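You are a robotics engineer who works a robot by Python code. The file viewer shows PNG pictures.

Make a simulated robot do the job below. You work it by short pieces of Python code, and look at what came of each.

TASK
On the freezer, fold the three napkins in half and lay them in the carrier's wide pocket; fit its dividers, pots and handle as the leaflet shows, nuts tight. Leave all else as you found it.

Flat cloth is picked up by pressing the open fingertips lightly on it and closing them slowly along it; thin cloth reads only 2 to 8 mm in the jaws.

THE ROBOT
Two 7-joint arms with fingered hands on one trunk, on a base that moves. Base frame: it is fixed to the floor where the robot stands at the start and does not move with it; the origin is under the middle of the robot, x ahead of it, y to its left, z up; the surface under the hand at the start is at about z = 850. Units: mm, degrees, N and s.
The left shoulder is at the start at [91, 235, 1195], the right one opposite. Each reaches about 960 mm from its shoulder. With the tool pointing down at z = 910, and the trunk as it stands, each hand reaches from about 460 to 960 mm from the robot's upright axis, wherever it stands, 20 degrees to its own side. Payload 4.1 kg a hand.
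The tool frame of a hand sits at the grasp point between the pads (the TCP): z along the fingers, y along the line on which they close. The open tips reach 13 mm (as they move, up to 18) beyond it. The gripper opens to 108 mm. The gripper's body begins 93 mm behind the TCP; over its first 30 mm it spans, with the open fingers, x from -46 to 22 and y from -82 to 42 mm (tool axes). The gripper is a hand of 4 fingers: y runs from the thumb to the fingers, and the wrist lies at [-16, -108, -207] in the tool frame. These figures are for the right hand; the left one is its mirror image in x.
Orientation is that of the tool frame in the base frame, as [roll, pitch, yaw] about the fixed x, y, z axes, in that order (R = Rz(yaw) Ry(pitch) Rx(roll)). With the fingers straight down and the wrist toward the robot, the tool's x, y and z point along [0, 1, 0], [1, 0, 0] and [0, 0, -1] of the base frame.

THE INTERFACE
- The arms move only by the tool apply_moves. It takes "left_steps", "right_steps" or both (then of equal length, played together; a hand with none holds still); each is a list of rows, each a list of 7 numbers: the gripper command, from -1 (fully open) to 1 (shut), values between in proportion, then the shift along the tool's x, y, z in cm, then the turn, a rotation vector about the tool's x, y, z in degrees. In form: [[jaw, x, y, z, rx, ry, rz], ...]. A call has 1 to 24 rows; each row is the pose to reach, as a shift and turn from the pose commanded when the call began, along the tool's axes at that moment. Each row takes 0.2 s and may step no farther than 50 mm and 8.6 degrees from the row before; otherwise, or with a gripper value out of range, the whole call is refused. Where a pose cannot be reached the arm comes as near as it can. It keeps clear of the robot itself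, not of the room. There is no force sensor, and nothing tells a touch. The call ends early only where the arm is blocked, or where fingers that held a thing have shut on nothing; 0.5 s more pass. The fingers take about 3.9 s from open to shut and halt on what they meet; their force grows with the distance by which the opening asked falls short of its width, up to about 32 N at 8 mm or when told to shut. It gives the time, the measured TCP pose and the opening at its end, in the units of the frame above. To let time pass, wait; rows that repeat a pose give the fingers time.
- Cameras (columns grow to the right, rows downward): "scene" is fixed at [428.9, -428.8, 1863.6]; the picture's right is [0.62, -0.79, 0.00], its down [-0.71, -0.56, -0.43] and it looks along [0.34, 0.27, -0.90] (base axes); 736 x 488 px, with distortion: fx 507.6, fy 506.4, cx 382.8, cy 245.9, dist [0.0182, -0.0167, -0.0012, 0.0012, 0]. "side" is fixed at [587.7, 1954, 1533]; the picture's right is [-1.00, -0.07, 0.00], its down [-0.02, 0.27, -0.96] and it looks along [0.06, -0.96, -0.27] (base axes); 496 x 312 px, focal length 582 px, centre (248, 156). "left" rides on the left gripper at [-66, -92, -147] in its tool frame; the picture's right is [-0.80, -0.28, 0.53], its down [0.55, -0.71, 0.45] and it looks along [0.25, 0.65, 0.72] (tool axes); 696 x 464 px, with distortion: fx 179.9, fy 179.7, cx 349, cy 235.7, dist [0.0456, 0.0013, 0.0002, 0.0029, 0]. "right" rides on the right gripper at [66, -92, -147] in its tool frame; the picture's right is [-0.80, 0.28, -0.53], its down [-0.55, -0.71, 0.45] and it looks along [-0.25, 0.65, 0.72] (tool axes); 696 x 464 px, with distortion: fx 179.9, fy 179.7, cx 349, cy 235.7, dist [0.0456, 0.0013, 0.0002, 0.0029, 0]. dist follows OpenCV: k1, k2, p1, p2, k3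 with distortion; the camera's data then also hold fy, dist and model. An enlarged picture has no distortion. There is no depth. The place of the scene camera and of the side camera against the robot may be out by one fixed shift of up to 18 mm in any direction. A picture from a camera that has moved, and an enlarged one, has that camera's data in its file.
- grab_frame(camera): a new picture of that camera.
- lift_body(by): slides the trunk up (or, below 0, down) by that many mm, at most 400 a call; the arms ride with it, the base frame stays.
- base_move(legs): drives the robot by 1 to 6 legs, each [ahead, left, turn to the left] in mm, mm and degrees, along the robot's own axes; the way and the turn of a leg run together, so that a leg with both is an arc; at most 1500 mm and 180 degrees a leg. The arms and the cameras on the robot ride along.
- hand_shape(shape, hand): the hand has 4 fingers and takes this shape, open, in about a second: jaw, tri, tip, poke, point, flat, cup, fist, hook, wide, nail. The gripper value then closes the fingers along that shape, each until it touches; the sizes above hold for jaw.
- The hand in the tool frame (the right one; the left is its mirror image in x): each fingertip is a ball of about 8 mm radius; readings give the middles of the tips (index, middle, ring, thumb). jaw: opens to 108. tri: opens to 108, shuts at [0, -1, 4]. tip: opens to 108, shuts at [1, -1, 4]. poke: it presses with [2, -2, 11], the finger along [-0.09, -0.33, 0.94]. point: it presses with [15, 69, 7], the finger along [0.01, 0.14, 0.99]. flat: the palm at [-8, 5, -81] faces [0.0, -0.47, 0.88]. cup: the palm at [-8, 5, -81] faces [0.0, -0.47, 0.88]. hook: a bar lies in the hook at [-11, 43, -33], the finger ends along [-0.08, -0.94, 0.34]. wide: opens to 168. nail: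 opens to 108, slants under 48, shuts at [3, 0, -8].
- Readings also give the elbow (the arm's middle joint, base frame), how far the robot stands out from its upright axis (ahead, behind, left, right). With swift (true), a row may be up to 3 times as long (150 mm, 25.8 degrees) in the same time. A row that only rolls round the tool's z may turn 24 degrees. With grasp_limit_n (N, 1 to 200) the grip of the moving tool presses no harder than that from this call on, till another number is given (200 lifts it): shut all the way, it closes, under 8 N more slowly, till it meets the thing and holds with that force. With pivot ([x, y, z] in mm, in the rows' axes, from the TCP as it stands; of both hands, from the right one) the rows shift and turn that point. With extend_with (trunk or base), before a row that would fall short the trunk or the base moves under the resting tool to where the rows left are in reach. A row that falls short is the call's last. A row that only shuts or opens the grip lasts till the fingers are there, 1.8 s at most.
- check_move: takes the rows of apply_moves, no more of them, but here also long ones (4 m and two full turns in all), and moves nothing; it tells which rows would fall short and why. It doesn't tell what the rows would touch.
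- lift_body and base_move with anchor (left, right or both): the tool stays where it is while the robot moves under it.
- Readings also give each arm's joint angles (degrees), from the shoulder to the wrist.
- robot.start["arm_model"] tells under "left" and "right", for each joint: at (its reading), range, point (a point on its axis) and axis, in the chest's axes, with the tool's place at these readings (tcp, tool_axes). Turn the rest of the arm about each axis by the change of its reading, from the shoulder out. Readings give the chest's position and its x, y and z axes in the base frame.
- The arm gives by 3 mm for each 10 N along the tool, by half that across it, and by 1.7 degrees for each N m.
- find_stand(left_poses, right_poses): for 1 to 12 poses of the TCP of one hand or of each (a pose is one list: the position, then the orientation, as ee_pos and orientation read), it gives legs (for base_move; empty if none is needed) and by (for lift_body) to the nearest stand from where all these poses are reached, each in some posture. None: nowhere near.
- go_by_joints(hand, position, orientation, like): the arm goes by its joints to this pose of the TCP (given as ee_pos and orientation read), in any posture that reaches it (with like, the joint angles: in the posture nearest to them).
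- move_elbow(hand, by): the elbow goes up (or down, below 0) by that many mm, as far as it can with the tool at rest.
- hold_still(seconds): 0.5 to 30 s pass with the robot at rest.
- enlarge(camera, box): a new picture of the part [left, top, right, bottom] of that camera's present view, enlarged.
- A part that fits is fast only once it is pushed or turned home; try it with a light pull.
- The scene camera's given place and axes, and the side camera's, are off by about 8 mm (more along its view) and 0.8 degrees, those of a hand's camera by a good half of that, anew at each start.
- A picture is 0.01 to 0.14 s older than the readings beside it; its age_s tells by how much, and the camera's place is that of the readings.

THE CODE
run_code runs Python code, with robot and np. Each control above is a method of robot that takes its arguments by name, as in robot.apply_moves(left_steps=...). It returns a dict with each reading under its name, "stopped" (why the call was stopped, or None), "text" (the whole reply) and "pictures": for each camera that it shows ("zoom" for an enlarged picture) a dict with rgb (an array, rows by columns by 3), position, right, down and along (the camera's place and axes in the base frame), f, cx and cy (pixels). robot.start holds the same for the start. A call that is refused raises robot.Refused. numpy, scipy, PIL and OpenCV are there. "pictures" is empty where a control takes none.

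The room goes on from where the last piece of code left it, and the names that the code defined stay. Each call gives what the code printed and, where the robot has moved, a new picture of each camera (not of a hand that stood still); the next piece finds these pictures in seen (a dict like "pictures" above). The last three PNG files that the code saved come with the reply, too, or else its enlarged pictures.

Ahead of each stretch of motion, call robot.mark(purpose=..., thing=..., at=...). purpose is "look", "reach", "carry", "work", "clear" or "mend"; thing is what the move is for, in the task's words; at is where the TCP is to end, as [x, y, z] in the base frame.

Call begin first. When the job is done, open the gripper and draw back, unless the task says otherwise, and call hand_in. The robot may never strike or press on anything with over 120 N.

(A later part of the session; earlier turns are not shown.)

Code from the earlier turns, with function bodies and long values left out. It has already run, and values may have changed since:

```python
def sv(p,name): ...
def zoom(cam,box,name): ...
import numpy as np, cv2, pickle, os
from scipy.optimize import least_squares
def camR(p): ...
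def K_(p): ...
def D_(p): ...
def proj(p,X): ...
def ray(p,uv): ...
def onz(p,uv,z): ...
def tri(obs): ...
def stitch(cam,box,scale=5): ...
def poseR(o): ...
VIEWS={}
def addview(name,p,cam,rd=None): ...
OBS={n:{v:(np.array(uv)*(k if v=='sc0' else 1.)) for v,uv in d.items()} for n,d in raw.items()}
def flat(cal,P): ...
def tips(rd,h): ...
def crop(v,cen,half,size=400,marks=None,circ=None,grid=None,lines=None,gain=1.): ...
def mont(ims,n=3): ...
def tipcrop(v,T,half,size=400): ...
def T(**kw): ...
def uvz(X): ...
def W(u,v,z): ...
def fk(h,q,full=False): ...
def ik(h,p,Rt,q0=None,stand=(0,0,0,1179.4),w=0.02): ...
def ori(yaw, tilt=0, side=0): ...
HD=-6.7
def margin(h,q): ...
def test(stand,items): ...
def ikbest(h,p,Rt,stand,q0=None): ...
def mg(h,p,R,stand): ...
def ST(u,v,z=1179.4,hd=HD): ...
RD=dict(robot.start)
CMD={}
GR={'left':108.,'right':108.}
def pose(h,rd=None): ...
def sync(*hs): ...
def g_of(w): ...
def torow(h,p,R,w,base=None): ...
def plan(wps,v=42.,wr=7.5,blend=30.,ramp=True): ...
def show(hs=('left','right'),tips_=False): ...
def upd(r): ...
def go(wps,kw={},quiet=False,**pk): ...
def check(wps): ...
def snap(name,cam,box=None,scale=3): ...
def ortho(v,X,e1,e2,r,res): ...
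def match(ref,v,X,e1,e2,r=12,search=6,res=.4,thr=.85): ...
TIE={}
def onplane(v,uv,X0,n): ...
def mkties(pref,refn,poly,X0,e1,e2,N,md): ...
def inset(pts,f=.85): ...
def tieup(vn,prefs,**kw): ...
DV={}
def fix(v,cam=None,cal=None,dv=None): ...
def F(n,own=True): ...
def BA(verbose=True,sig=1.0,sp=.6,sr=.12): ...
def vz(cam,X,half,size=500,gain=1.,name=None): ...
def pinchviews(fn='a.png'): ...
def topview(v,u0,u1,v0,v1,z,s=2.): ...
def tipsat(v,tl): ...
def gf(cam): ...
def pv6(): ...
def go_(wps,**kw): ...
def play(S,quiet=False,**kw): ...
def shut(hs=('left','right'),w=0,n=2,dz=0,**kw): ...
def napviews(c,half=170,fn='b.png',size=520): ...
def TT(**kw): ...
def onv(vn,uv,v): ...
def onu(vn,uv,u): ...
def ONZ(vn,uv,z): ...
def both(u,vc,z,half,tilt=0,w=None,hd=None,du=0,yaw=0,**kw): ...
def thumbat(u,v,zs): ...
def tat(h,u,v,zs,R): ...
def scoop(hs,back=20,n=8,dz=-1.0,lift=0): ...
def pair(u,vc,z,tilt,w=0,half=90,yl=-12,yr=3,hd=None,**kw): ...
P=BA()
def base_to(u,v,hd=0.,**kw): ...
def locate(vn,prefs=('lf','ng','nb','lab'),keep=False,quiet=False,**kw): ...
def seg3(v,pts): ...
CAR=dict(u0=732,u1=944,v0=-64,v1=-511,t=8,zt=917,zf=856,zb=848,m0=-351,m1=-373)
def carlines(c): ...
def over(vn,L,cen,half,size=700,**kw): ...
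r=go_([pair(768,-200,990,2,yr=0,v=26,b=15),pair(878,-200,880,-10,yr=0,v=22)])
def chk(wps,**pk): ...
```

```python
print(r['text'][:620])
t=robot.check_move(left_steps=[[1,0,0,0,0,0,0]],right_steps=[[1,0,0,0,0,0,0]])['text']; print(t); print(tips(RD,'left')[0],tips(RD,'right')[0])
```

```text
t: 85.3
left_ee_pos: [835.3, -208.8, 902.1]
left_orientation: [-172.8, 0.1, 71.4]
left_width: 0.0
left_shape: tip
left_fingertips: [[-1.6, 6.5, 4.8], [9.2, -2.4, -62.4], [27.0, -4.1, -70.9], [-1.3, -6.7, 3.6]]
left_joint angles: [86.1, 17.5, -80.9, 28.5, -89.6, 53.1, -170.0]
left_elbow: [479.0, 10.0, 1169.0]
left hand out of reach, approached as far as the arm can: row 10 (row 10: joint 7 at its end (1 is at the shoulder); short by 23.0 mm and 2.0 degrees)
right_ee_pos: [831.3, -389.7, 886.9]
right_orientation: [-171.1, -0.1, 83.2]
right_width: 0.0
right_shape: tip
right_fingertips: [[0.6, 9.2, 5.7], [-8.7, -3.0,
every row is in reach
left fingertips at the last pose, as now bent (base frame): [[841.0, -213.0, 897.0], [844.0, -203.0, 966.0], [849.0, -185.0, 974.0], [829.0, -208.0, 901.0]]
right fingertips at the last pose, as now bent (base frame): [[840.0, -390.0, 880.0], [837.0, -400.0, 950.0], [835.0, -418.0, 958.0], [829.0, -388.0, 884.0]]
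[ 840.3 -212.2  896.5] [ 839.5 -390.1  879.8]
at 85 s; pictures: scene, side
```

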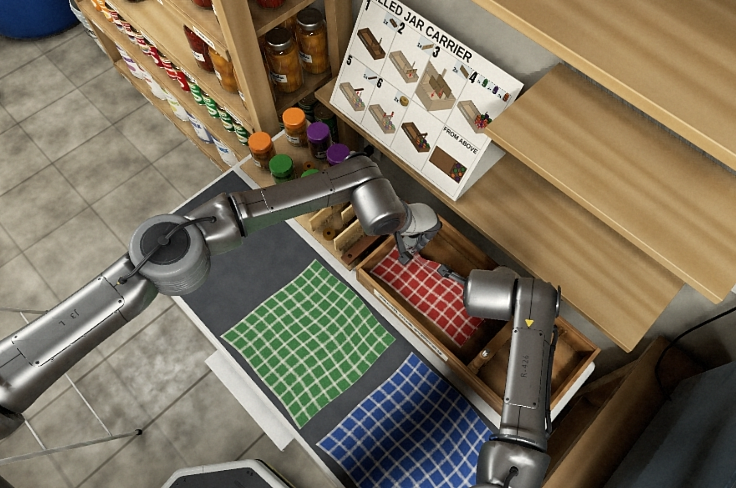

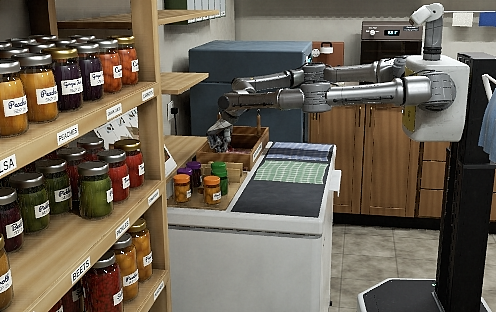

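```python
def play(S,quiet=False,pre=True,**kw):
    hs=list(S); n=len(S[hs[0]]); nc=int(np.ceil(n/24)); cuts=np.linspace(0,n,nc+1).round().astype(int)
    if pre and n>2 and 'extend_with' not in kw:
        idx=np.unique(np.linspace(0,n-1,min(n,24)).round().astype(int))
        t=robot.check_move(**{h+'_steps':[torow(h,*S[h][i]) for i in idx] for h in hs})['text']
        if not t.startswith('every row'):
            print('NOT PLAYED (%d rows):'%n,'\n'.join(l for l in t.split('\n') if 'fingertips at' not in l)); raise RuntimeError('reach')
    for a,b in zip(cuts[:-1],cuts[1:]):
        args={h+'_steps':[torow(h,*s) for s in S[h][a:b]] for h in hs}
        r=upd(robot.apply_moves(**args,**kw))
        for h in hs: CMD[h]=S[h][b-1][:2]; GR[h]=S[h][b-1][2]
        short=[l for l in r['text'].split('\n') if 'out of reach' in l or 'short by' in l]
        if r['stopped'] or short:
            print('STOPPED',r['stopped'],short,'rows',a,b,'of',n,'t',RD['t']); show(hs,True)
            sync(*hs); raise RuntimeError('stopped')
    if not quiet: print('t',RD['t'],'rows',n); show(hs,True)
    return r
r=go([pair(880,-200,879,0,yl=-5,yr=0,v=10)])
robot.mark(purpose='clear',thing='red napkin',at=W(800,-110,990).tolist())
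shut(w=26,n=1)
r=go([pair(878,-200,905,0,w=30,yl=-5,yr=0,v=14,b=10),pair(850,-195,975,0,w=44,yl=-5,yr=0,v=30),pair(760,-160,990,0,w=60,half=96,yl=-3,yr=0)])
napviews(W(830,-200,880),150)
```

```text
t 86.8 rows 5
left uvz [ 880.5 -110.2  879.3] err [ 0.5 -0.2  0.3] rot [0.3 0.2 0.2] w 0.0 q [85, 15, -84, 26, -95, 45, -159] [[-1.2, 7.4, 5.0], [9.2, -2.4, -62.4], [27.0, -4.1, -70.9], [-1.3, -6.7, 3.6]]
right uvz [ 880.3 -290.1  879.2] err [ 0.3 -0.1  0.2] rot [0.1 0.4 0.1] w 0.0 q [76, 40, -73, 54, -117, 55, -135] [[0.6, 9.2, 5.7], [-8.7, -3.0, -63.4], [-27.4, -3.1, -71.3], [0.9, -3.2, 4.6]]
t 88.1 rows 1
left uvz [ 880.6 -110.1  879.2] err [ 0.6 -0.1  0.2] rot [0.4 0.2 0.3] w 29.3 q [85, 15, -85, 26, -95, 45, -159] [[0.2, 21.0, 3.1], [9.5, -3.6, -51.5], [27.3, -7.6, -60.3], [1.7, -22.0, 2.9]]
right uvz [ 880. -290.  879.] err [ 0. -0.  0.] rot [0.1 0.4 0.2] w 28.1 q [76, 40, -73, 54, -117, 55, -135] [[-0.6, 21.2, 4.3], [-9.3, -4.9, -52.1], [-27.1, -8.1, -58.5], [-1.7, -20.8, 2.7]]
t 90.9 rows 9
left uvz [759.5 -64.8 991.4] err [-0.5 -0.8  1.4] rot [0.  0.1 0.3] w 58.9 q [96, 42, -90, 77, -104, 55, -127] [[-0.3, 38.1, 4.2], [10.5, -3.5, -50.5], [27.3, -7.6, -60.3], [3.4, -38.2, 3.3]]
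right uvz [ 759.8 -255.8  991.1] err [-0.2  0.2  1.1] rot [-0.2  0.4  0.2] w 58.1 q [85, 52, -73, 88, -118, 72, -115] [[-0.2, 36.7, 4.3], [-10.0, -2.8, -51.0], [-27.1, -8.1, -58.5], [-5.0, -37.8, 3.0]]
at 91 s; pictures: scene, right, left, side, b.png
```

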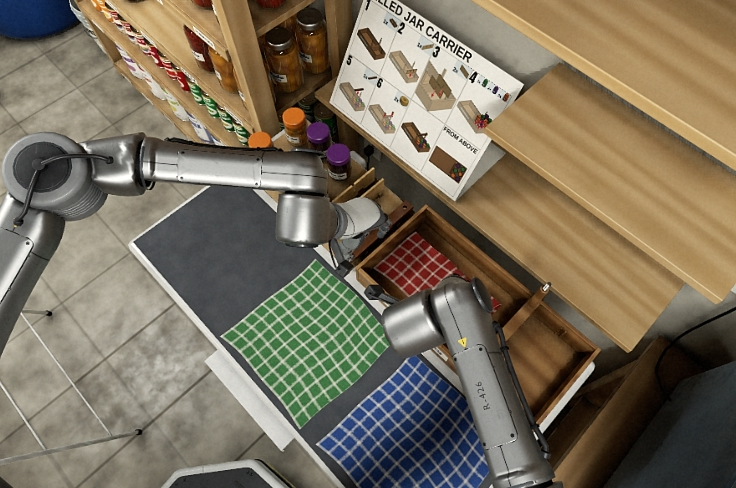

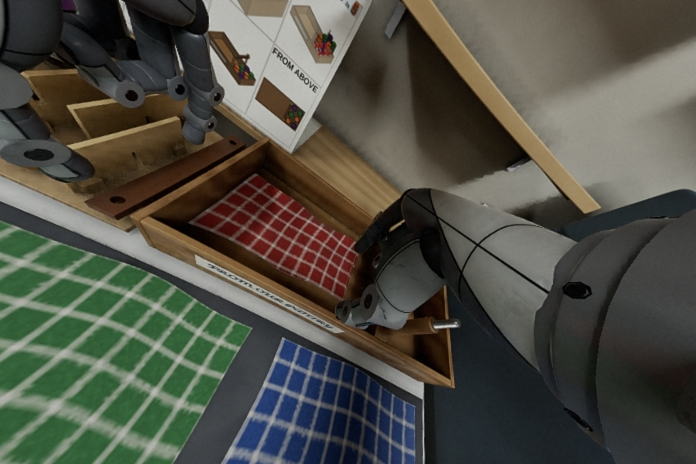

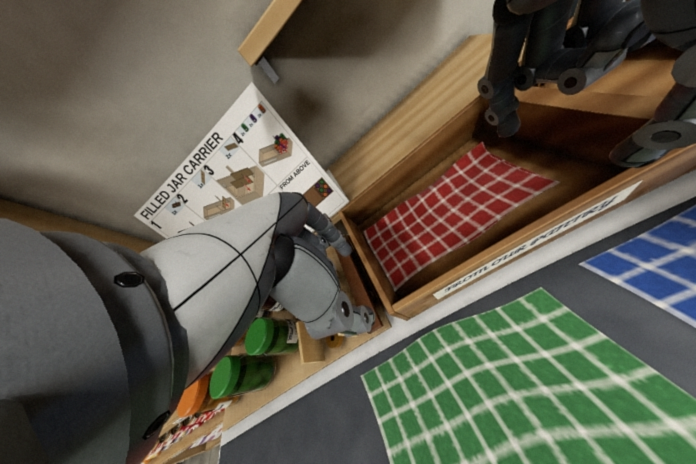

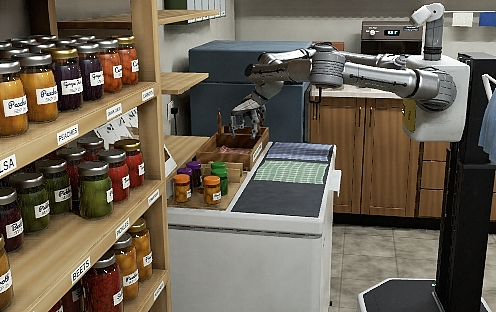

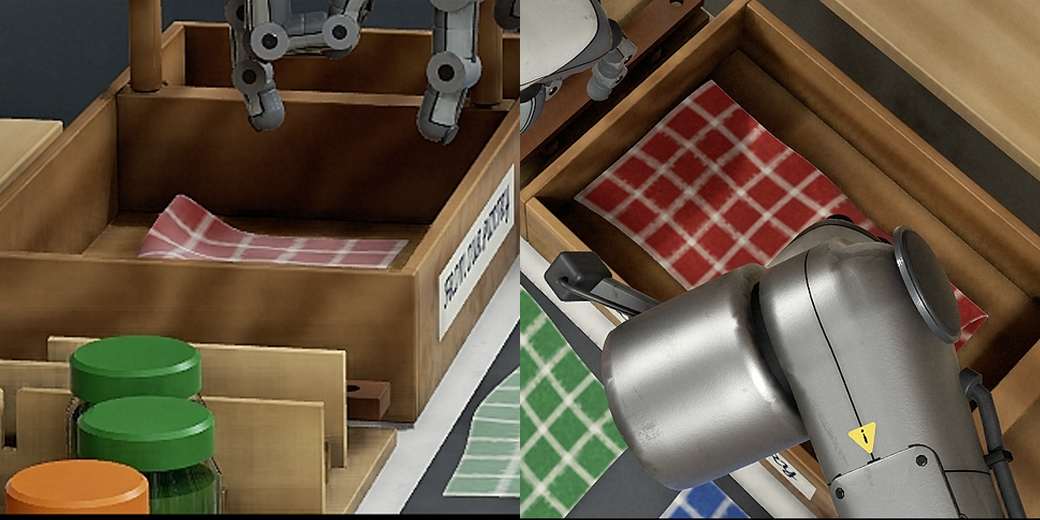

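```python
g=topview(VIEWS['r0'],430,720,-230,60,851,2.4); b=topview(gf('scene'),430,720,-520,-230,851,2.4); b2=topview(VIEWS['sd0'],430,720,-520,-230,851,2.4)
sv(np.hstack([g,b2]),'a.png')
```

```text
at 91 s; pictures: a.png
```

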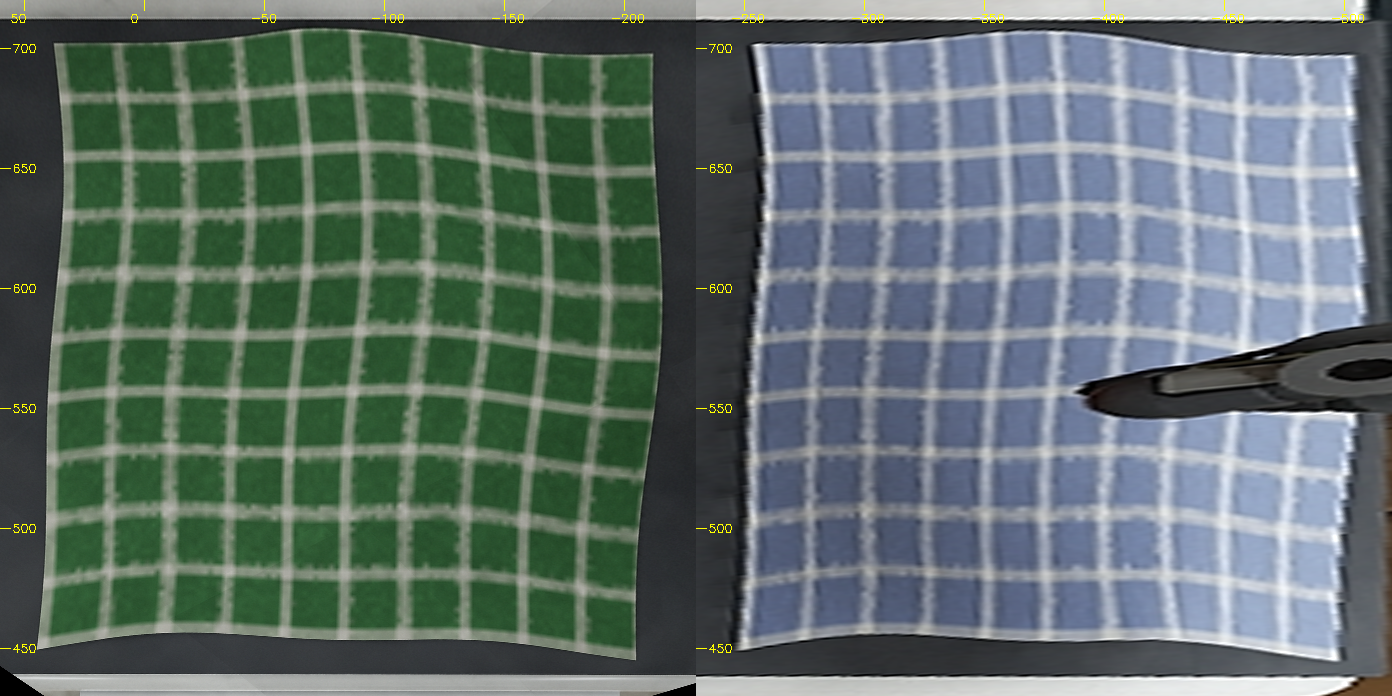

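```python
def mid(uc,vc,z,tilt,w,hd=HD-1.5,half=91,du=2.5,yl=-4,yr=4,**kw):
    return dict(left=(W(uc+du,vc+half,z),ori(hd+yl,tilt),w),right=(W(uc-du,vc-half,z),ori(hd+yr,tilt),w),**kw)
def foldpath(vc): return [mid(572,vc,895,0,0,v=14,b=12),mid(512,vc,1000,-8,0,v=28,b=22),mid(640,vc,881,-22,0,v=22)]
print(chk([mid(576,-87,874,1,84)]+foldpath(-87)+[mid(576,-377,874,1,84)]+foldpath(-377)))
robot.mark(purpose='reach',thing='green napkin',at=W(578,4,865).tolist())
r=go([mid(620,-95,950,1,80,b=35),mid(576,-87,874,1,84,v=24)])
```

```text
True
t 93.9 rows 9
left uvz [578.7   3.  874.7] err [ 0.2 -1.   0.7] rot [0.3 0.2 0.4] w 82.1 q [86, 59, -94, 117, -132, 57, -98] [[0.5, 48.7, 3.3], [10.5, -3.5, -50.5], [27.3, -7.6, -60.3], [6.5, -48.4, 3.0]]
right uvz [ 573.5 -180.   875.6] err [ 0.  -2.   1.6] rot [-0.2  0.3  0.2] w 85.1 q [79, 41, -80, 116, -135, 87, -82] [[0.1, 49.8, 5.6], [-10.0, -2.8, -51.0], [-27.1, -8.1, -58.5], [-5.7, -49.5, 3.3]]
at 94 s; pictures: scene, right, left, side
```

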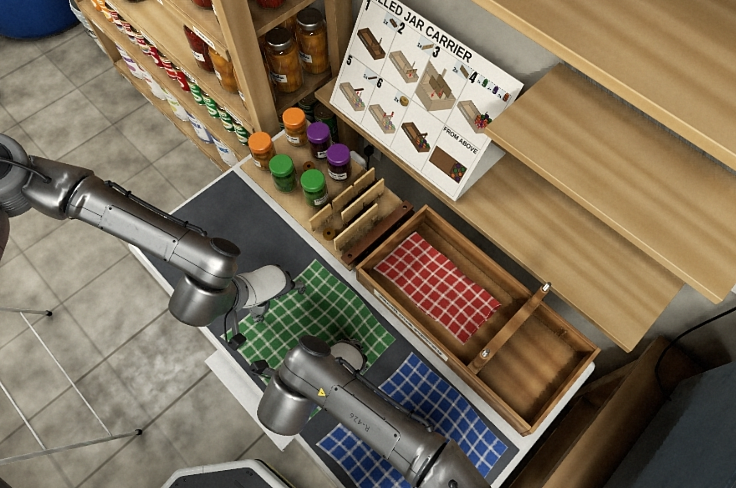

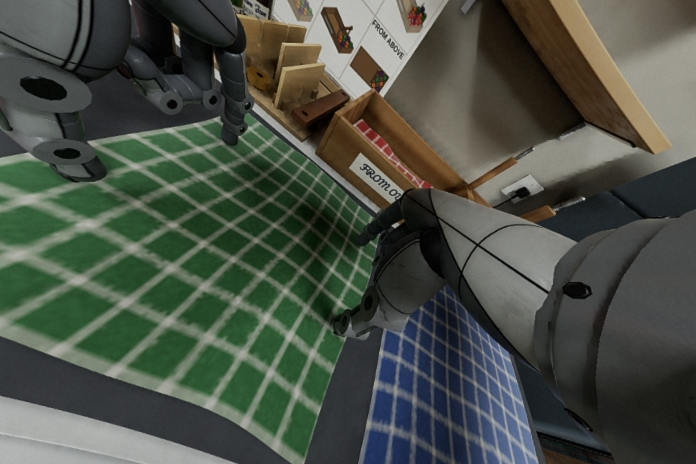

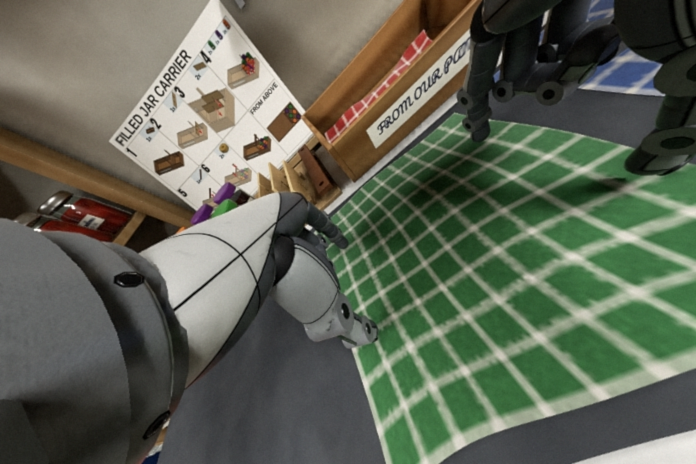

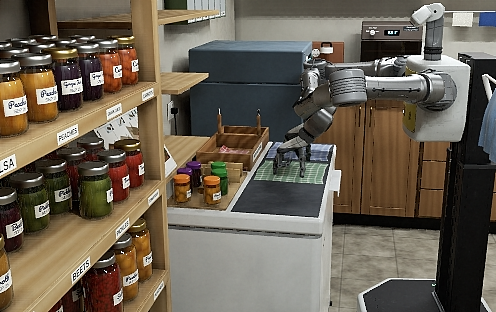

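```python
sync()
r=go([mid(576,-87,863.6,1,84,v=6)])
shut(n=2)
pv6()
```

```text
t 95.0 rows 4
left uvz [578.7   3.4 865.8] err [ 0.2 -0.6  2.2] rot [ 0.   0.  -0.2] w 81.7 q [84, 59, -94, 116, -134, 56, -98] [[0.5, 48.7, 3.3], [10.5, -3.5, -50.5], [27.3, -7.6, -60.3], [6.5, -48.4, 3.0]]
right uvz [ 573.3 -177.4  865.2] err [-0.2  0.6  1.6] rot [-0.   0.3  0.3] w 85.1 q [78, 40, -80, 115, -136, 86, -81] [[0.1, 49.8, 5.6], [-10.0, -2.8, -51.0], [-27.1, -8.1, -58.5], [-5.7, -49.5, 2.6]]
t 100.1 rows 2
left uvz [578.8   2.8 867.8] err [ 0.3 -1.2  4.2] rot [-0.1 -0.2 -0.2] w 0.0 q [85, 59, -94, 116, -134, 56, -98] [[-2.9, -1.7, 2.3], [9.2, -3.5, -62.4], [27.7, -3.7, -71.0], [0.3, -14.9, 4.3]]
right uvz [ 572.9 -177.6  864.1] err [-0.6  0.4  0.5] rot [0.1 0.  0.2] w 15.2 q [78, 40, -81, 115, -136, 86, -81] [[2.8, 3.4, 1.5], [-9.3, -3.1, -60.8], [-26.8, -6.0, -70.5], [0.7, -12.1, -0.3]]
at 100 s; pictures: scene, right, left, side, a.png
```

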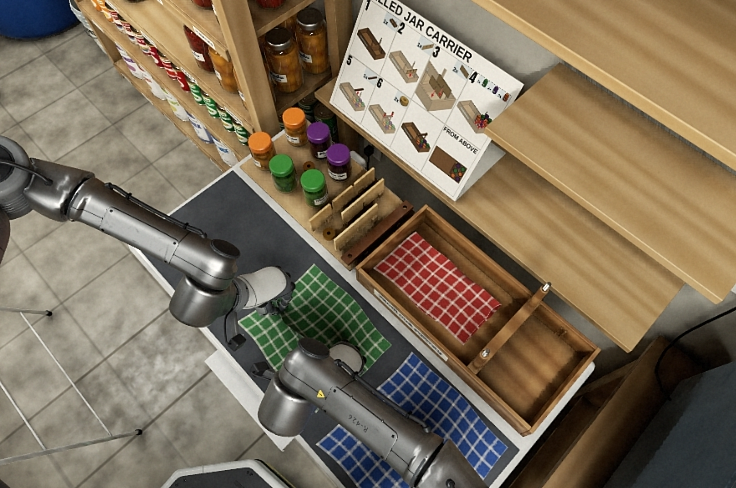

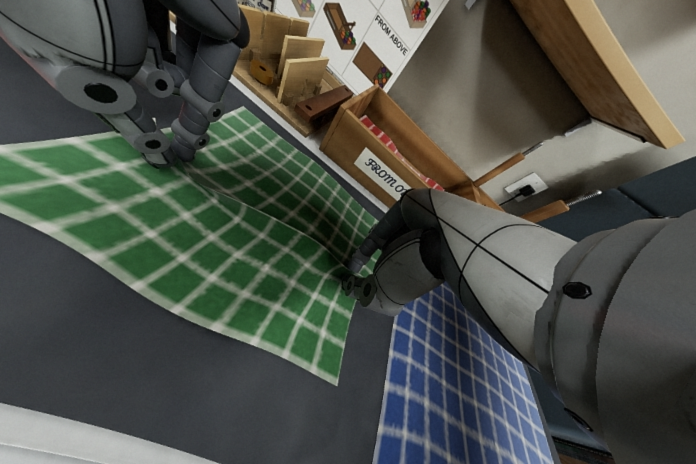

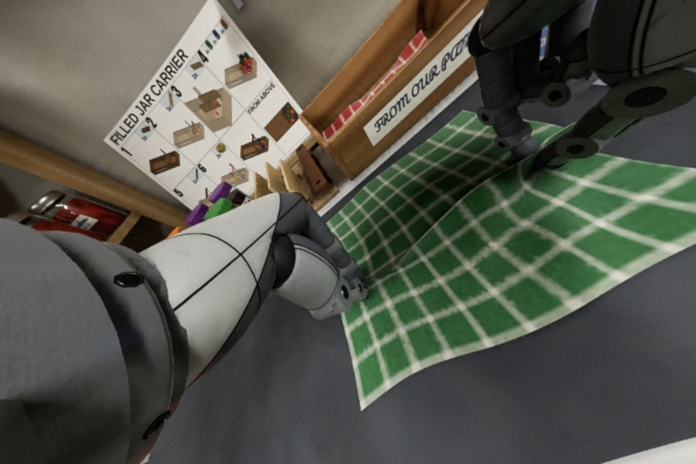

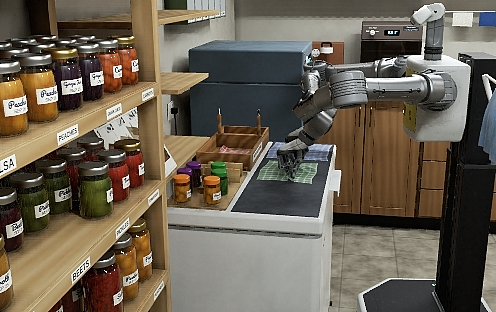

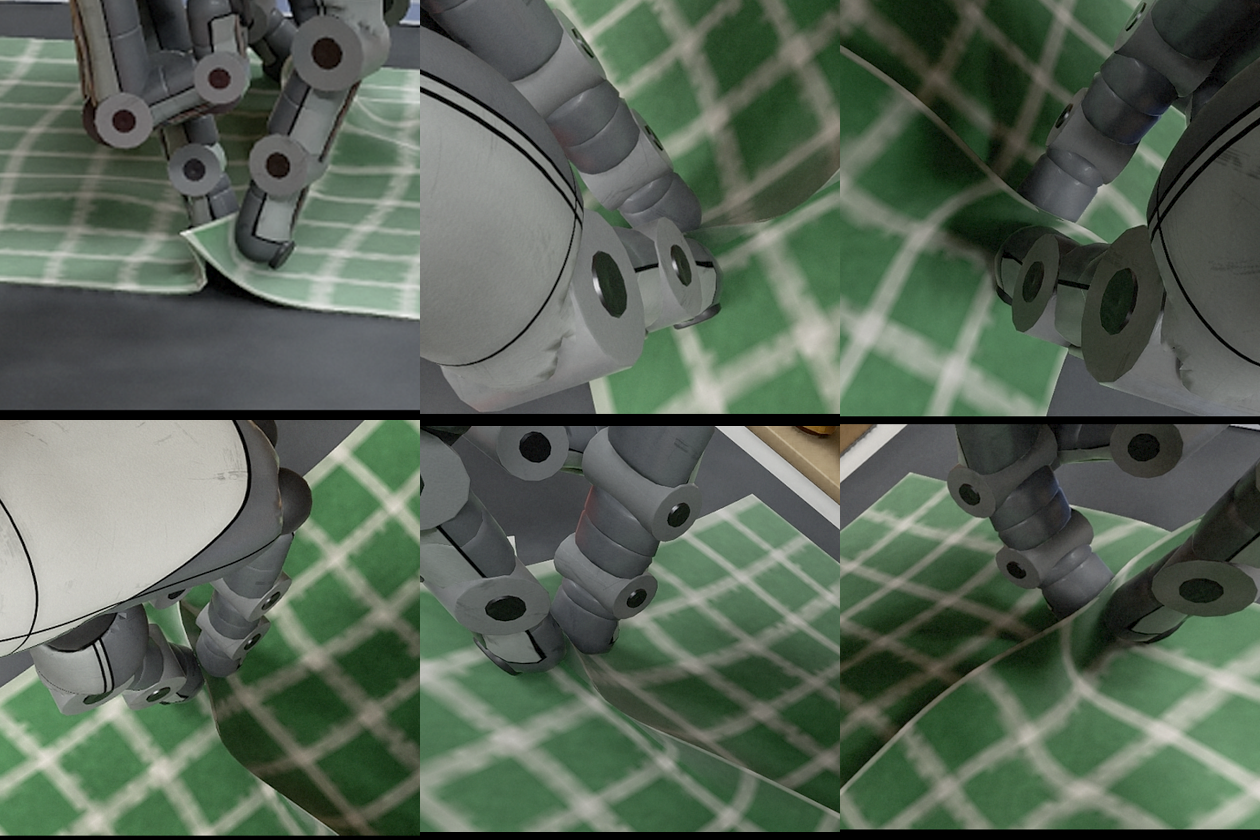

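```python
sv(np.hstack([topview(gf('left'),450,720,-240,60,853,2.4),topview(gf('right'),450,720,-240,60,853,2.4)]),'a.png')
sv(vz('side',W(585,-10,860),130,800,1.1)['rgb'][150:560],'b.png')
```

```text
at 100 s; pictures: a.png, b.png
```

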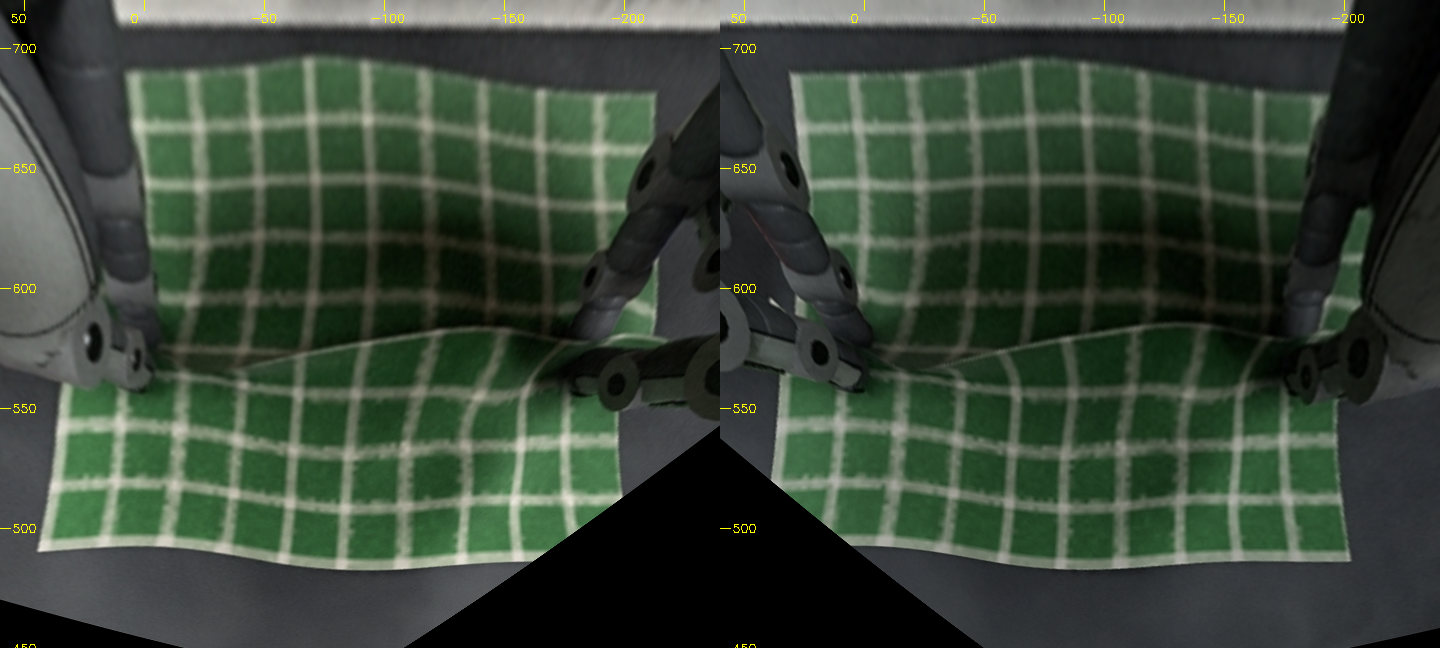

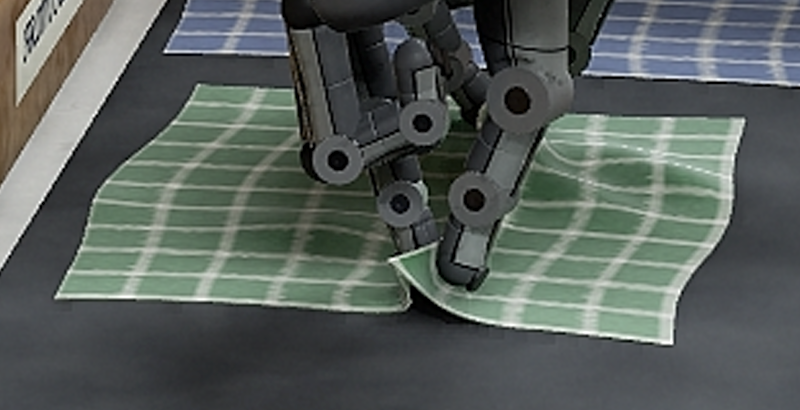

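```python
robot.mark(purpose='work',thing='green napkin',at=W(652,4,881).tolist())
r=go([mid(574,-87,895,0,0,v=14,b=12),mid(545,-87,985,-4,0,v=28,b=22),mid(505,-87,1018,-8,0,v=28,b=20),mid(650,-87,879,-15,0,v=22)])
napviews(W(580,-87,870),150)
```

```text
t 104.0 rows 17
left uvz [652.3   3.7 879.4] err [-0.2 -0.3  0.4] rot [ 0.   0.1 -0.5] w 0.0 q [87, 51, -94, 88, -99, 54, -133] [[-2.9, -1.7, 2.3], [9.2, -3.5, -62.4], [27.7, -3.7, -71.0], [0.3, -14.9, 4.3]]
right uvz [ 647.8 -178.   878.7] err [ 0.3 -0.  -0.3] rot [-0.1 -0.2  0.2] w 0.0 q [78, 41, -75, 91, -115, 77, -107] [[1.7, 0.3, 3.9], [-9.5, -2.5, -64.0], [-27.5, -4.7, -70.5], [0.3, -13.1, 2.6]]
at 104 s; pictures: scene, right, left, side, b.png
```

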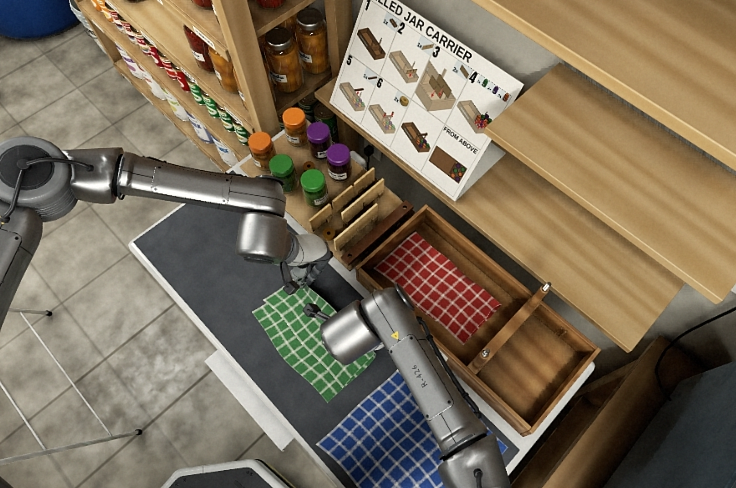

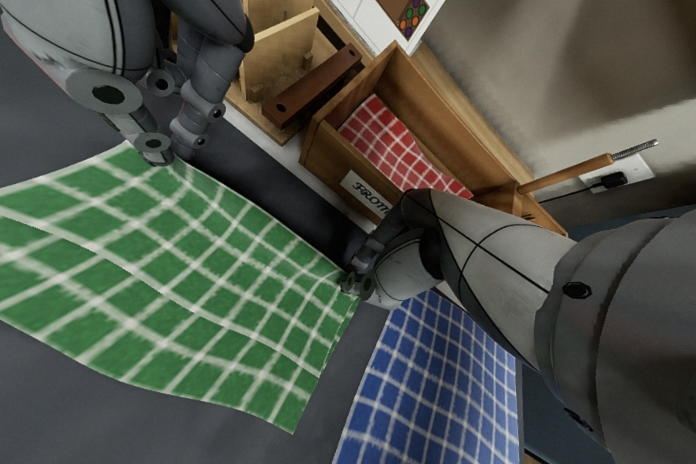

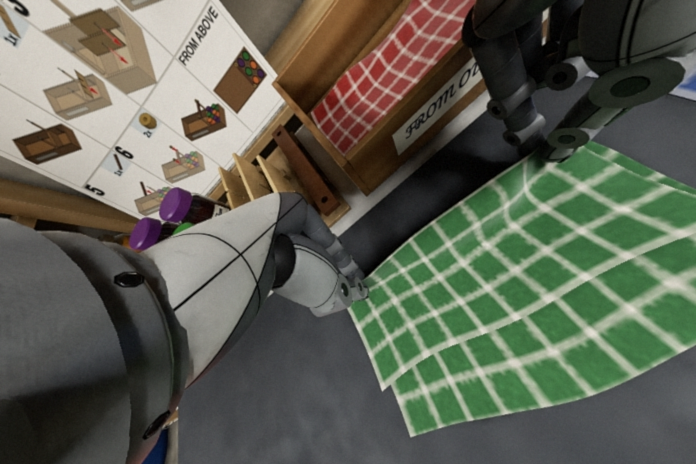

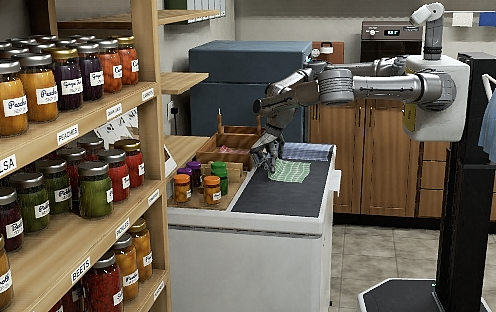

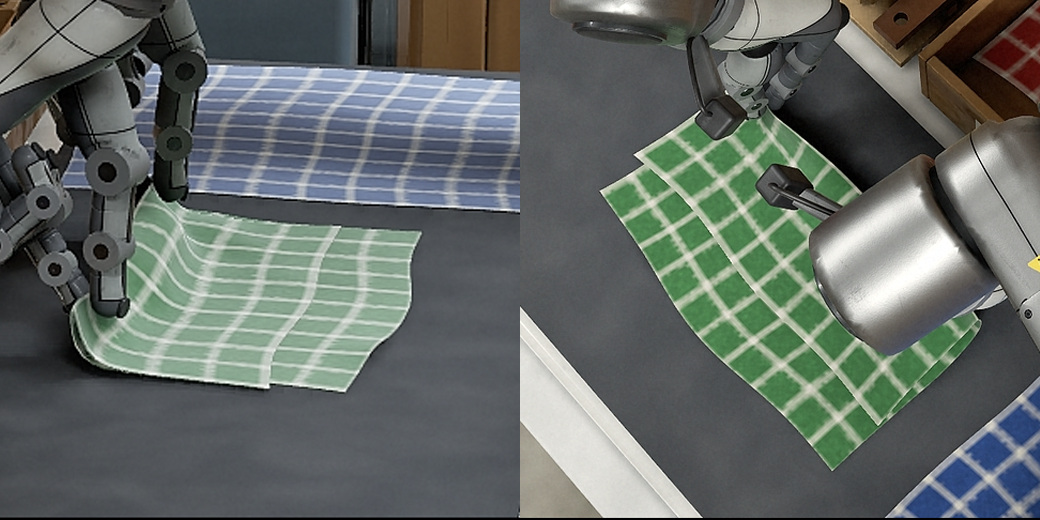

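```python
sv(np.hstack([topview(gf('left'),480,690,-240,60,853,2.4),topview(gf('right'),480,690,-240,60,853,2.4)]),'a.png')
```

```text
at 104 s; pictures: a.png
```

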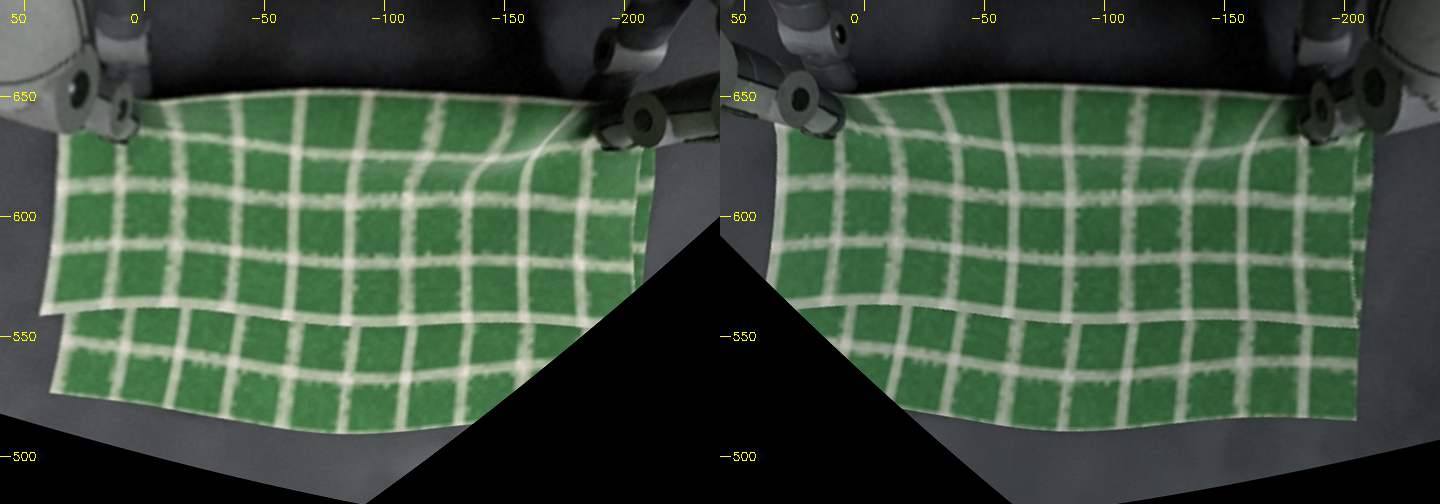

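```python
robot.mark(purpose='work',thing='green napkin',at=W(596,4,868).tolist())
shut(w=24,n=1)
def thumbs(uT,vc,z,tilt=6,w=40,**kw): return mid(uT+24,vc,z,tilt,w,du=3,**kw)
r=go([mid(648,-87,893,-6,34,v=10,b=6),thumbs(608,-87,890,v=10,b=6),thumbs(608,-87,868,v=7,b=0),thumbs(566,-87,868,v=8)])
sv(np.hstack([topview(gf('left'),480,690,-240,60,853,2.4),topview(gf('right'),480,690,-240,60,853,2.4)]),'a.png')
sv(vz('side',W(585,-10,860),130,800,1.1)['rgb'][150:560],'b.png')
```

```text
t 105.1 rows 1
left uvz [652.8   3.5 879.6] err [ 0.3 -0.5  0.6] rot [ 0.   0.  -0.5] w 26.6 q [87, 51, -94, 88, -99, 54, -133] [[0.4, 19.5, 4.0], [9.3, -3.8, -51.1], [26.7, -8.0, -59.7], [1.2, -21.5, 2.9]]
right uvz [ 647.6 -177.7  878.7] err [ 0.1  0.3 -0.3] rot [-0.1 -0.3  0.2] w 25.5 q [78, 40, -75, 91, -116, 77, -107] [[0.5, 20.3, 4.4], [-10.0, -3.9, -51.4], [-27.1, -8.2, -60.0], [-1.1, -20.7, 2.2]]
t 108.2 rows 13
left uvz [593.7   3.3 870. ] err [ 0.7 -0.7  2. ] rot [-0.2 -0.1 -0.2] w 39.5 q [83, 59, -93, 118, -140, 56, -95] [[0.0, 27.3, 4.6], [9.3, -3.8, -51.1], [26.7, -8.0, -59.7], [1.2, -28.1, 2.3]]
right uvz [ 587.1 -178.1  867.6] err [ 0.1 -0.1 -0.4] rot [-0.1 -0.  -0.1] w 31.2 q [77, 40, -80, 116, -142, 89, -80] [[2.2, 15.6, 2.3], [-9.0, -4.1, -53.7], [-27.3, -7.9, -63.1], [0.2, -12.6, 1.6]]
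at 109 s; pictures: scene, right, left, side, a.png, b.png
```

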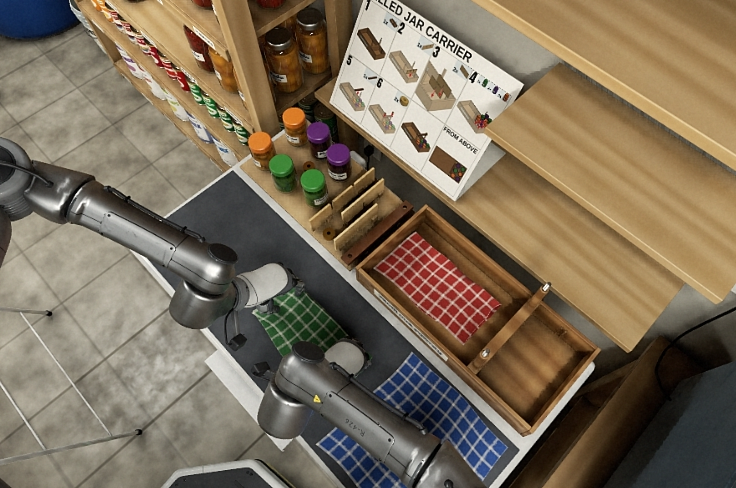

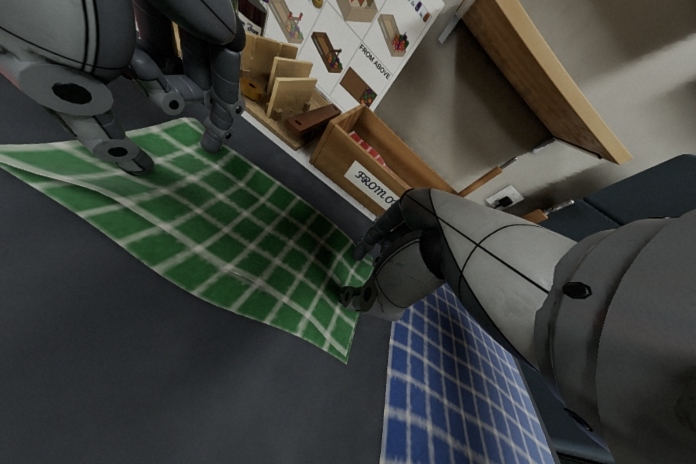

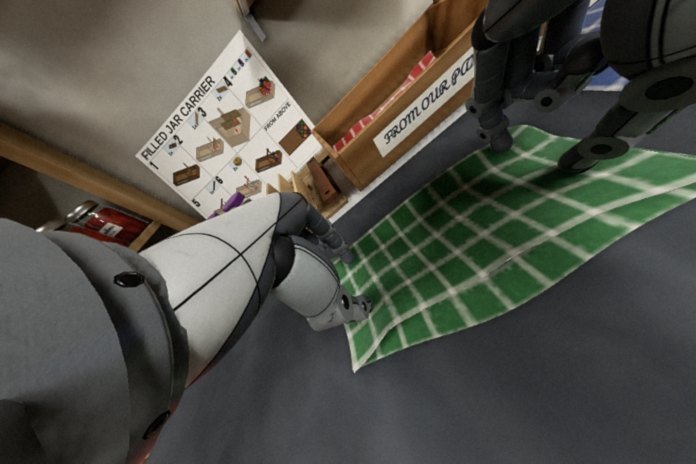

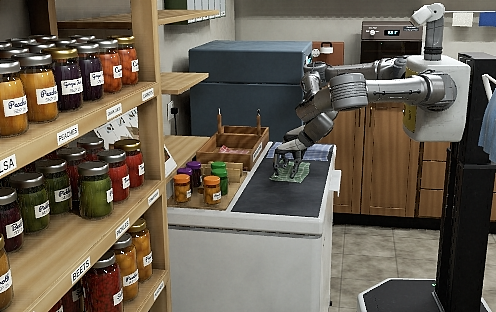

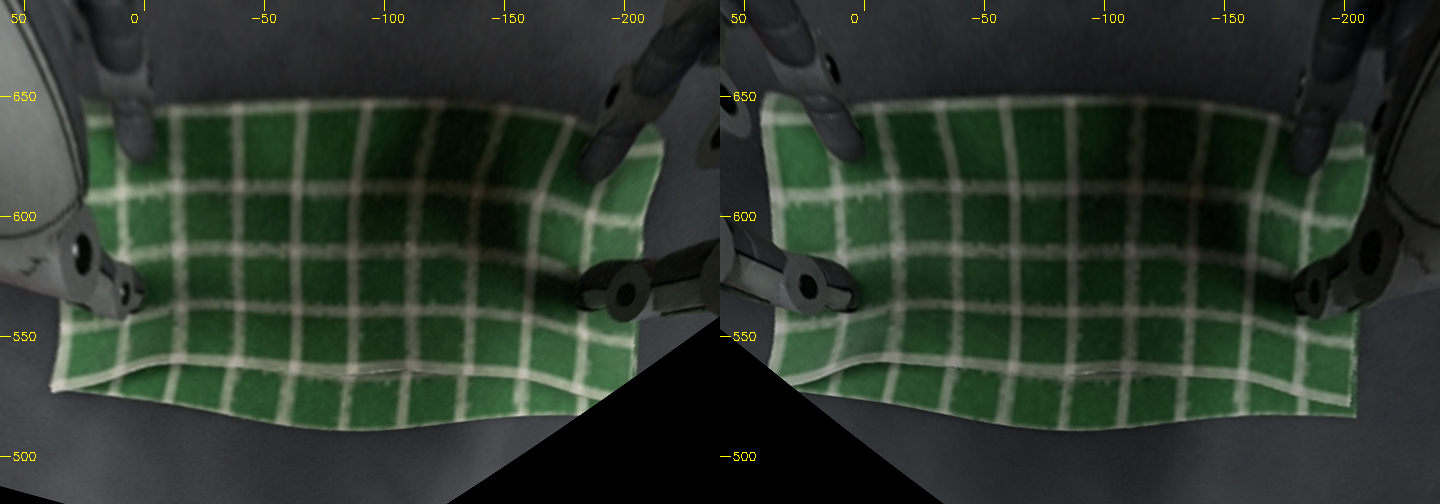

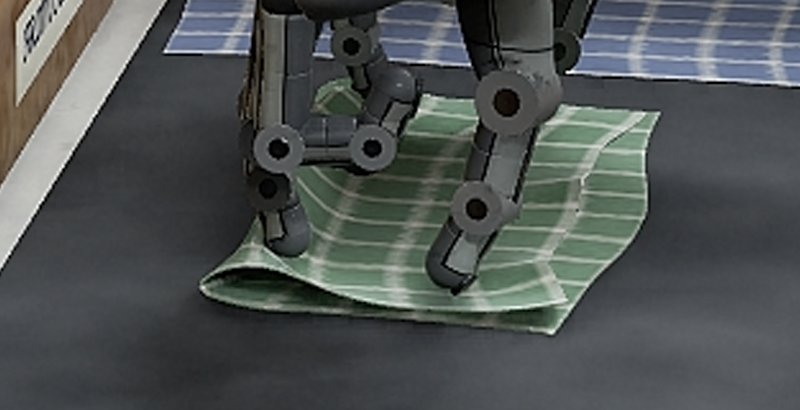

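```python
robot.mark(purpose='reach',thing='blue napkin',at=W(578,-287,865).tolist())
r=go([mid(590,-87,900,4,48,v=14,b=12),mid(584,-200,915,1,66),mid(578,-378,900,-1,84,b=18),mid(578,-378,874,-1,84,v=16)])
sync()
r=go([mid(578,-378,863.6,-1,84,v=6)])
napviews(W(580,-200,870),230)
```

```text
t 112.2 rows 13
left uvz [ 578.9 -287.6  875. ] err [-1.6 -0.6  1. ] rot [-0.1 -0.4 -0.3] w 88.2 q [92, 17, -88, 94, -127, 73, -87] [[-0.4, 49.0, 4.4], [9.3, -3.8, -51.1], [26.7, -8.0, -59.7], [5.8, -49.7, 3.7]]
right uvz [ 575.2 -468.9  873.5] err [-0.3  0.1 -0.5] rot [ 0.  -0.1  0.2] w 86.6 q [66, 87, -80, 126, -132, 55, -104] [[0.1, 49.6, 5.0], [-8.9, -4.3, -50.9], [-26.7, -7.2, -60.0], [-6.4, -50.1, 2.6]]
t 113.1 rows 3
left uvz [ 579.6 -286.9  866.5] err [-0.9  0.1  2.9] rot [-0.2  0.  -0.3] w 88.2 q [92, 17, -88, 93, -127, 72, -88] [[-0.2, 50.4, 5.4], [9.3, -3.8, -51.1], [26.7, -8.0, -59.7], [5.8, -49.7, 3.7]]
right uvz [ 575.4 -468.4  865.3] err [-0.1  0.6  1.7] rot [ 0.  -0.3 -0.3] w 86.6 q [65, 86, -80, 125, -134, 55, -103] [[0.1, 48.9, 4.4], [-8.9, -4.3, -50.9], [-26.7, -7.2, -60.0], [-6.4, -50.1, 2.6]]
at 113 s; pictures: scene, right, left, side, b.png
```

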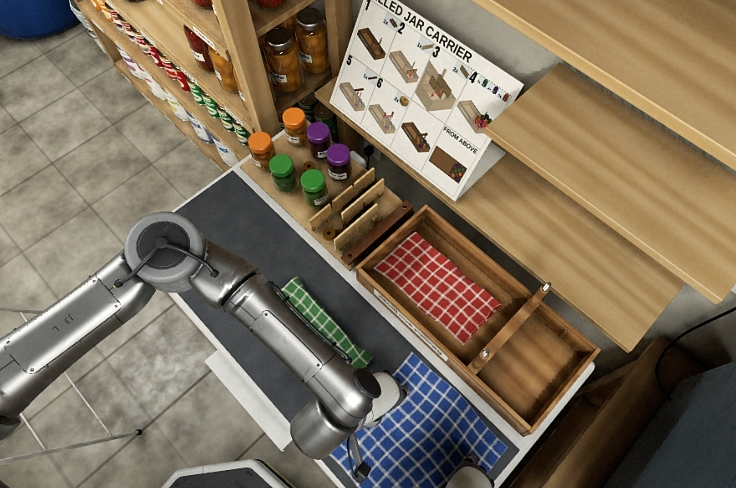

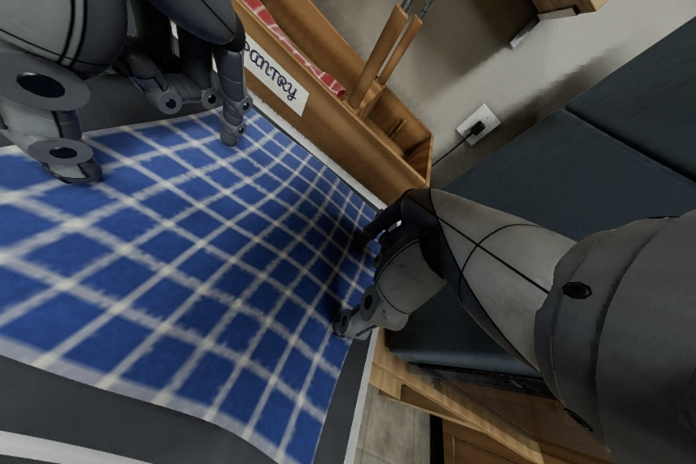

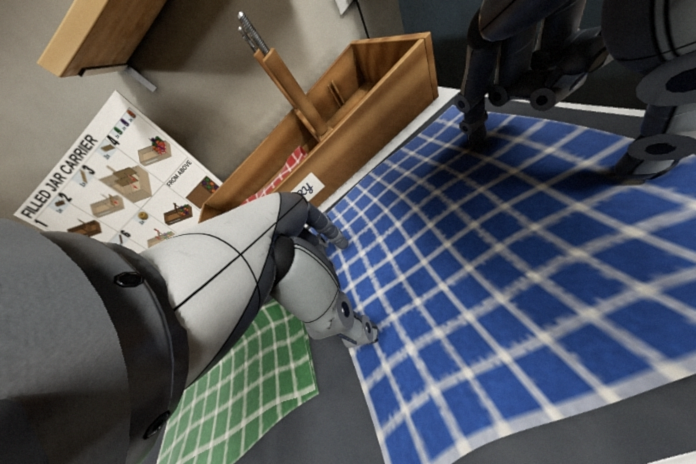

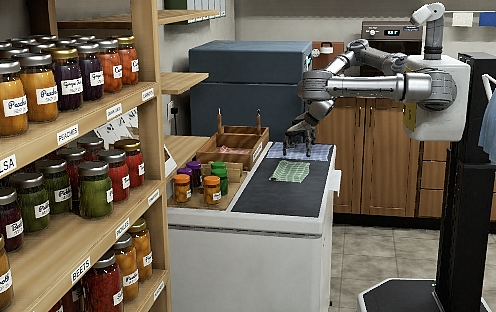

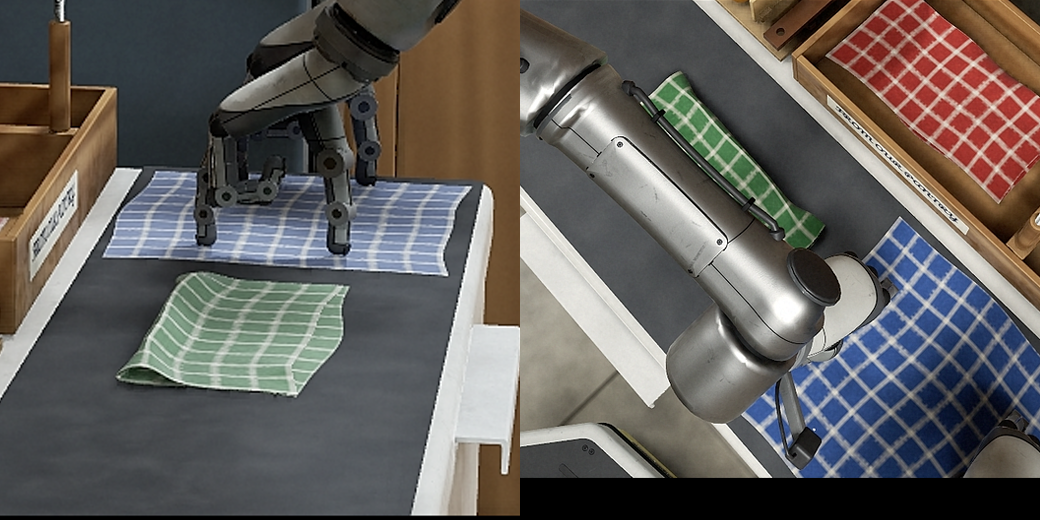

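```python
w=mid(578,-378,863.9,-.2,84)
S={h:[w[h],(w[h][0],w[h][1],0),(w[h][0],w[h][1],0)] for h in('left','right')}
try: play(S,pre=False)
except RuntimeError: pass
sv(np.hstack([topview(gf('left'),450,720,-530,-230,853,2.4),topview(gf('right'),450,720,-530,-230,853,2.4)]),'a.png')
sv(vz('side',W(585,-300,860),130,800,1.1)['rgb'][150:560],'b.png')
```

```text
t 119.0 rows 3
left uvz [ 580.7 -285.9  865.2] err [0.2 1.1 1.3] rot [0.2 0.3 0. ] w 23.6 q [92, 16, -88, 93, -128, 73, -87] [[-1.3, 19.1, 2.7], [8.9, -4.5, -53.1], [27.0, -8.4, -61.3], [-2.5, 1.3, -0.9]]
right uvz [ 575.9 -467.   866.2] err [0.4 2.  2.3] rot [ 0.3  0.2 -0.2] w 17.5 q [65, 86, -80, 126, -134, 55, -103] [[3.1, 2.0, -0.9], [-9.2, -2.8, -64.0], [-27.0, -4.3, -69.9], [1.1, -12.4, 1.1]]
at 120 s; pictures: scene, right, left, side, a.png, b.png
```

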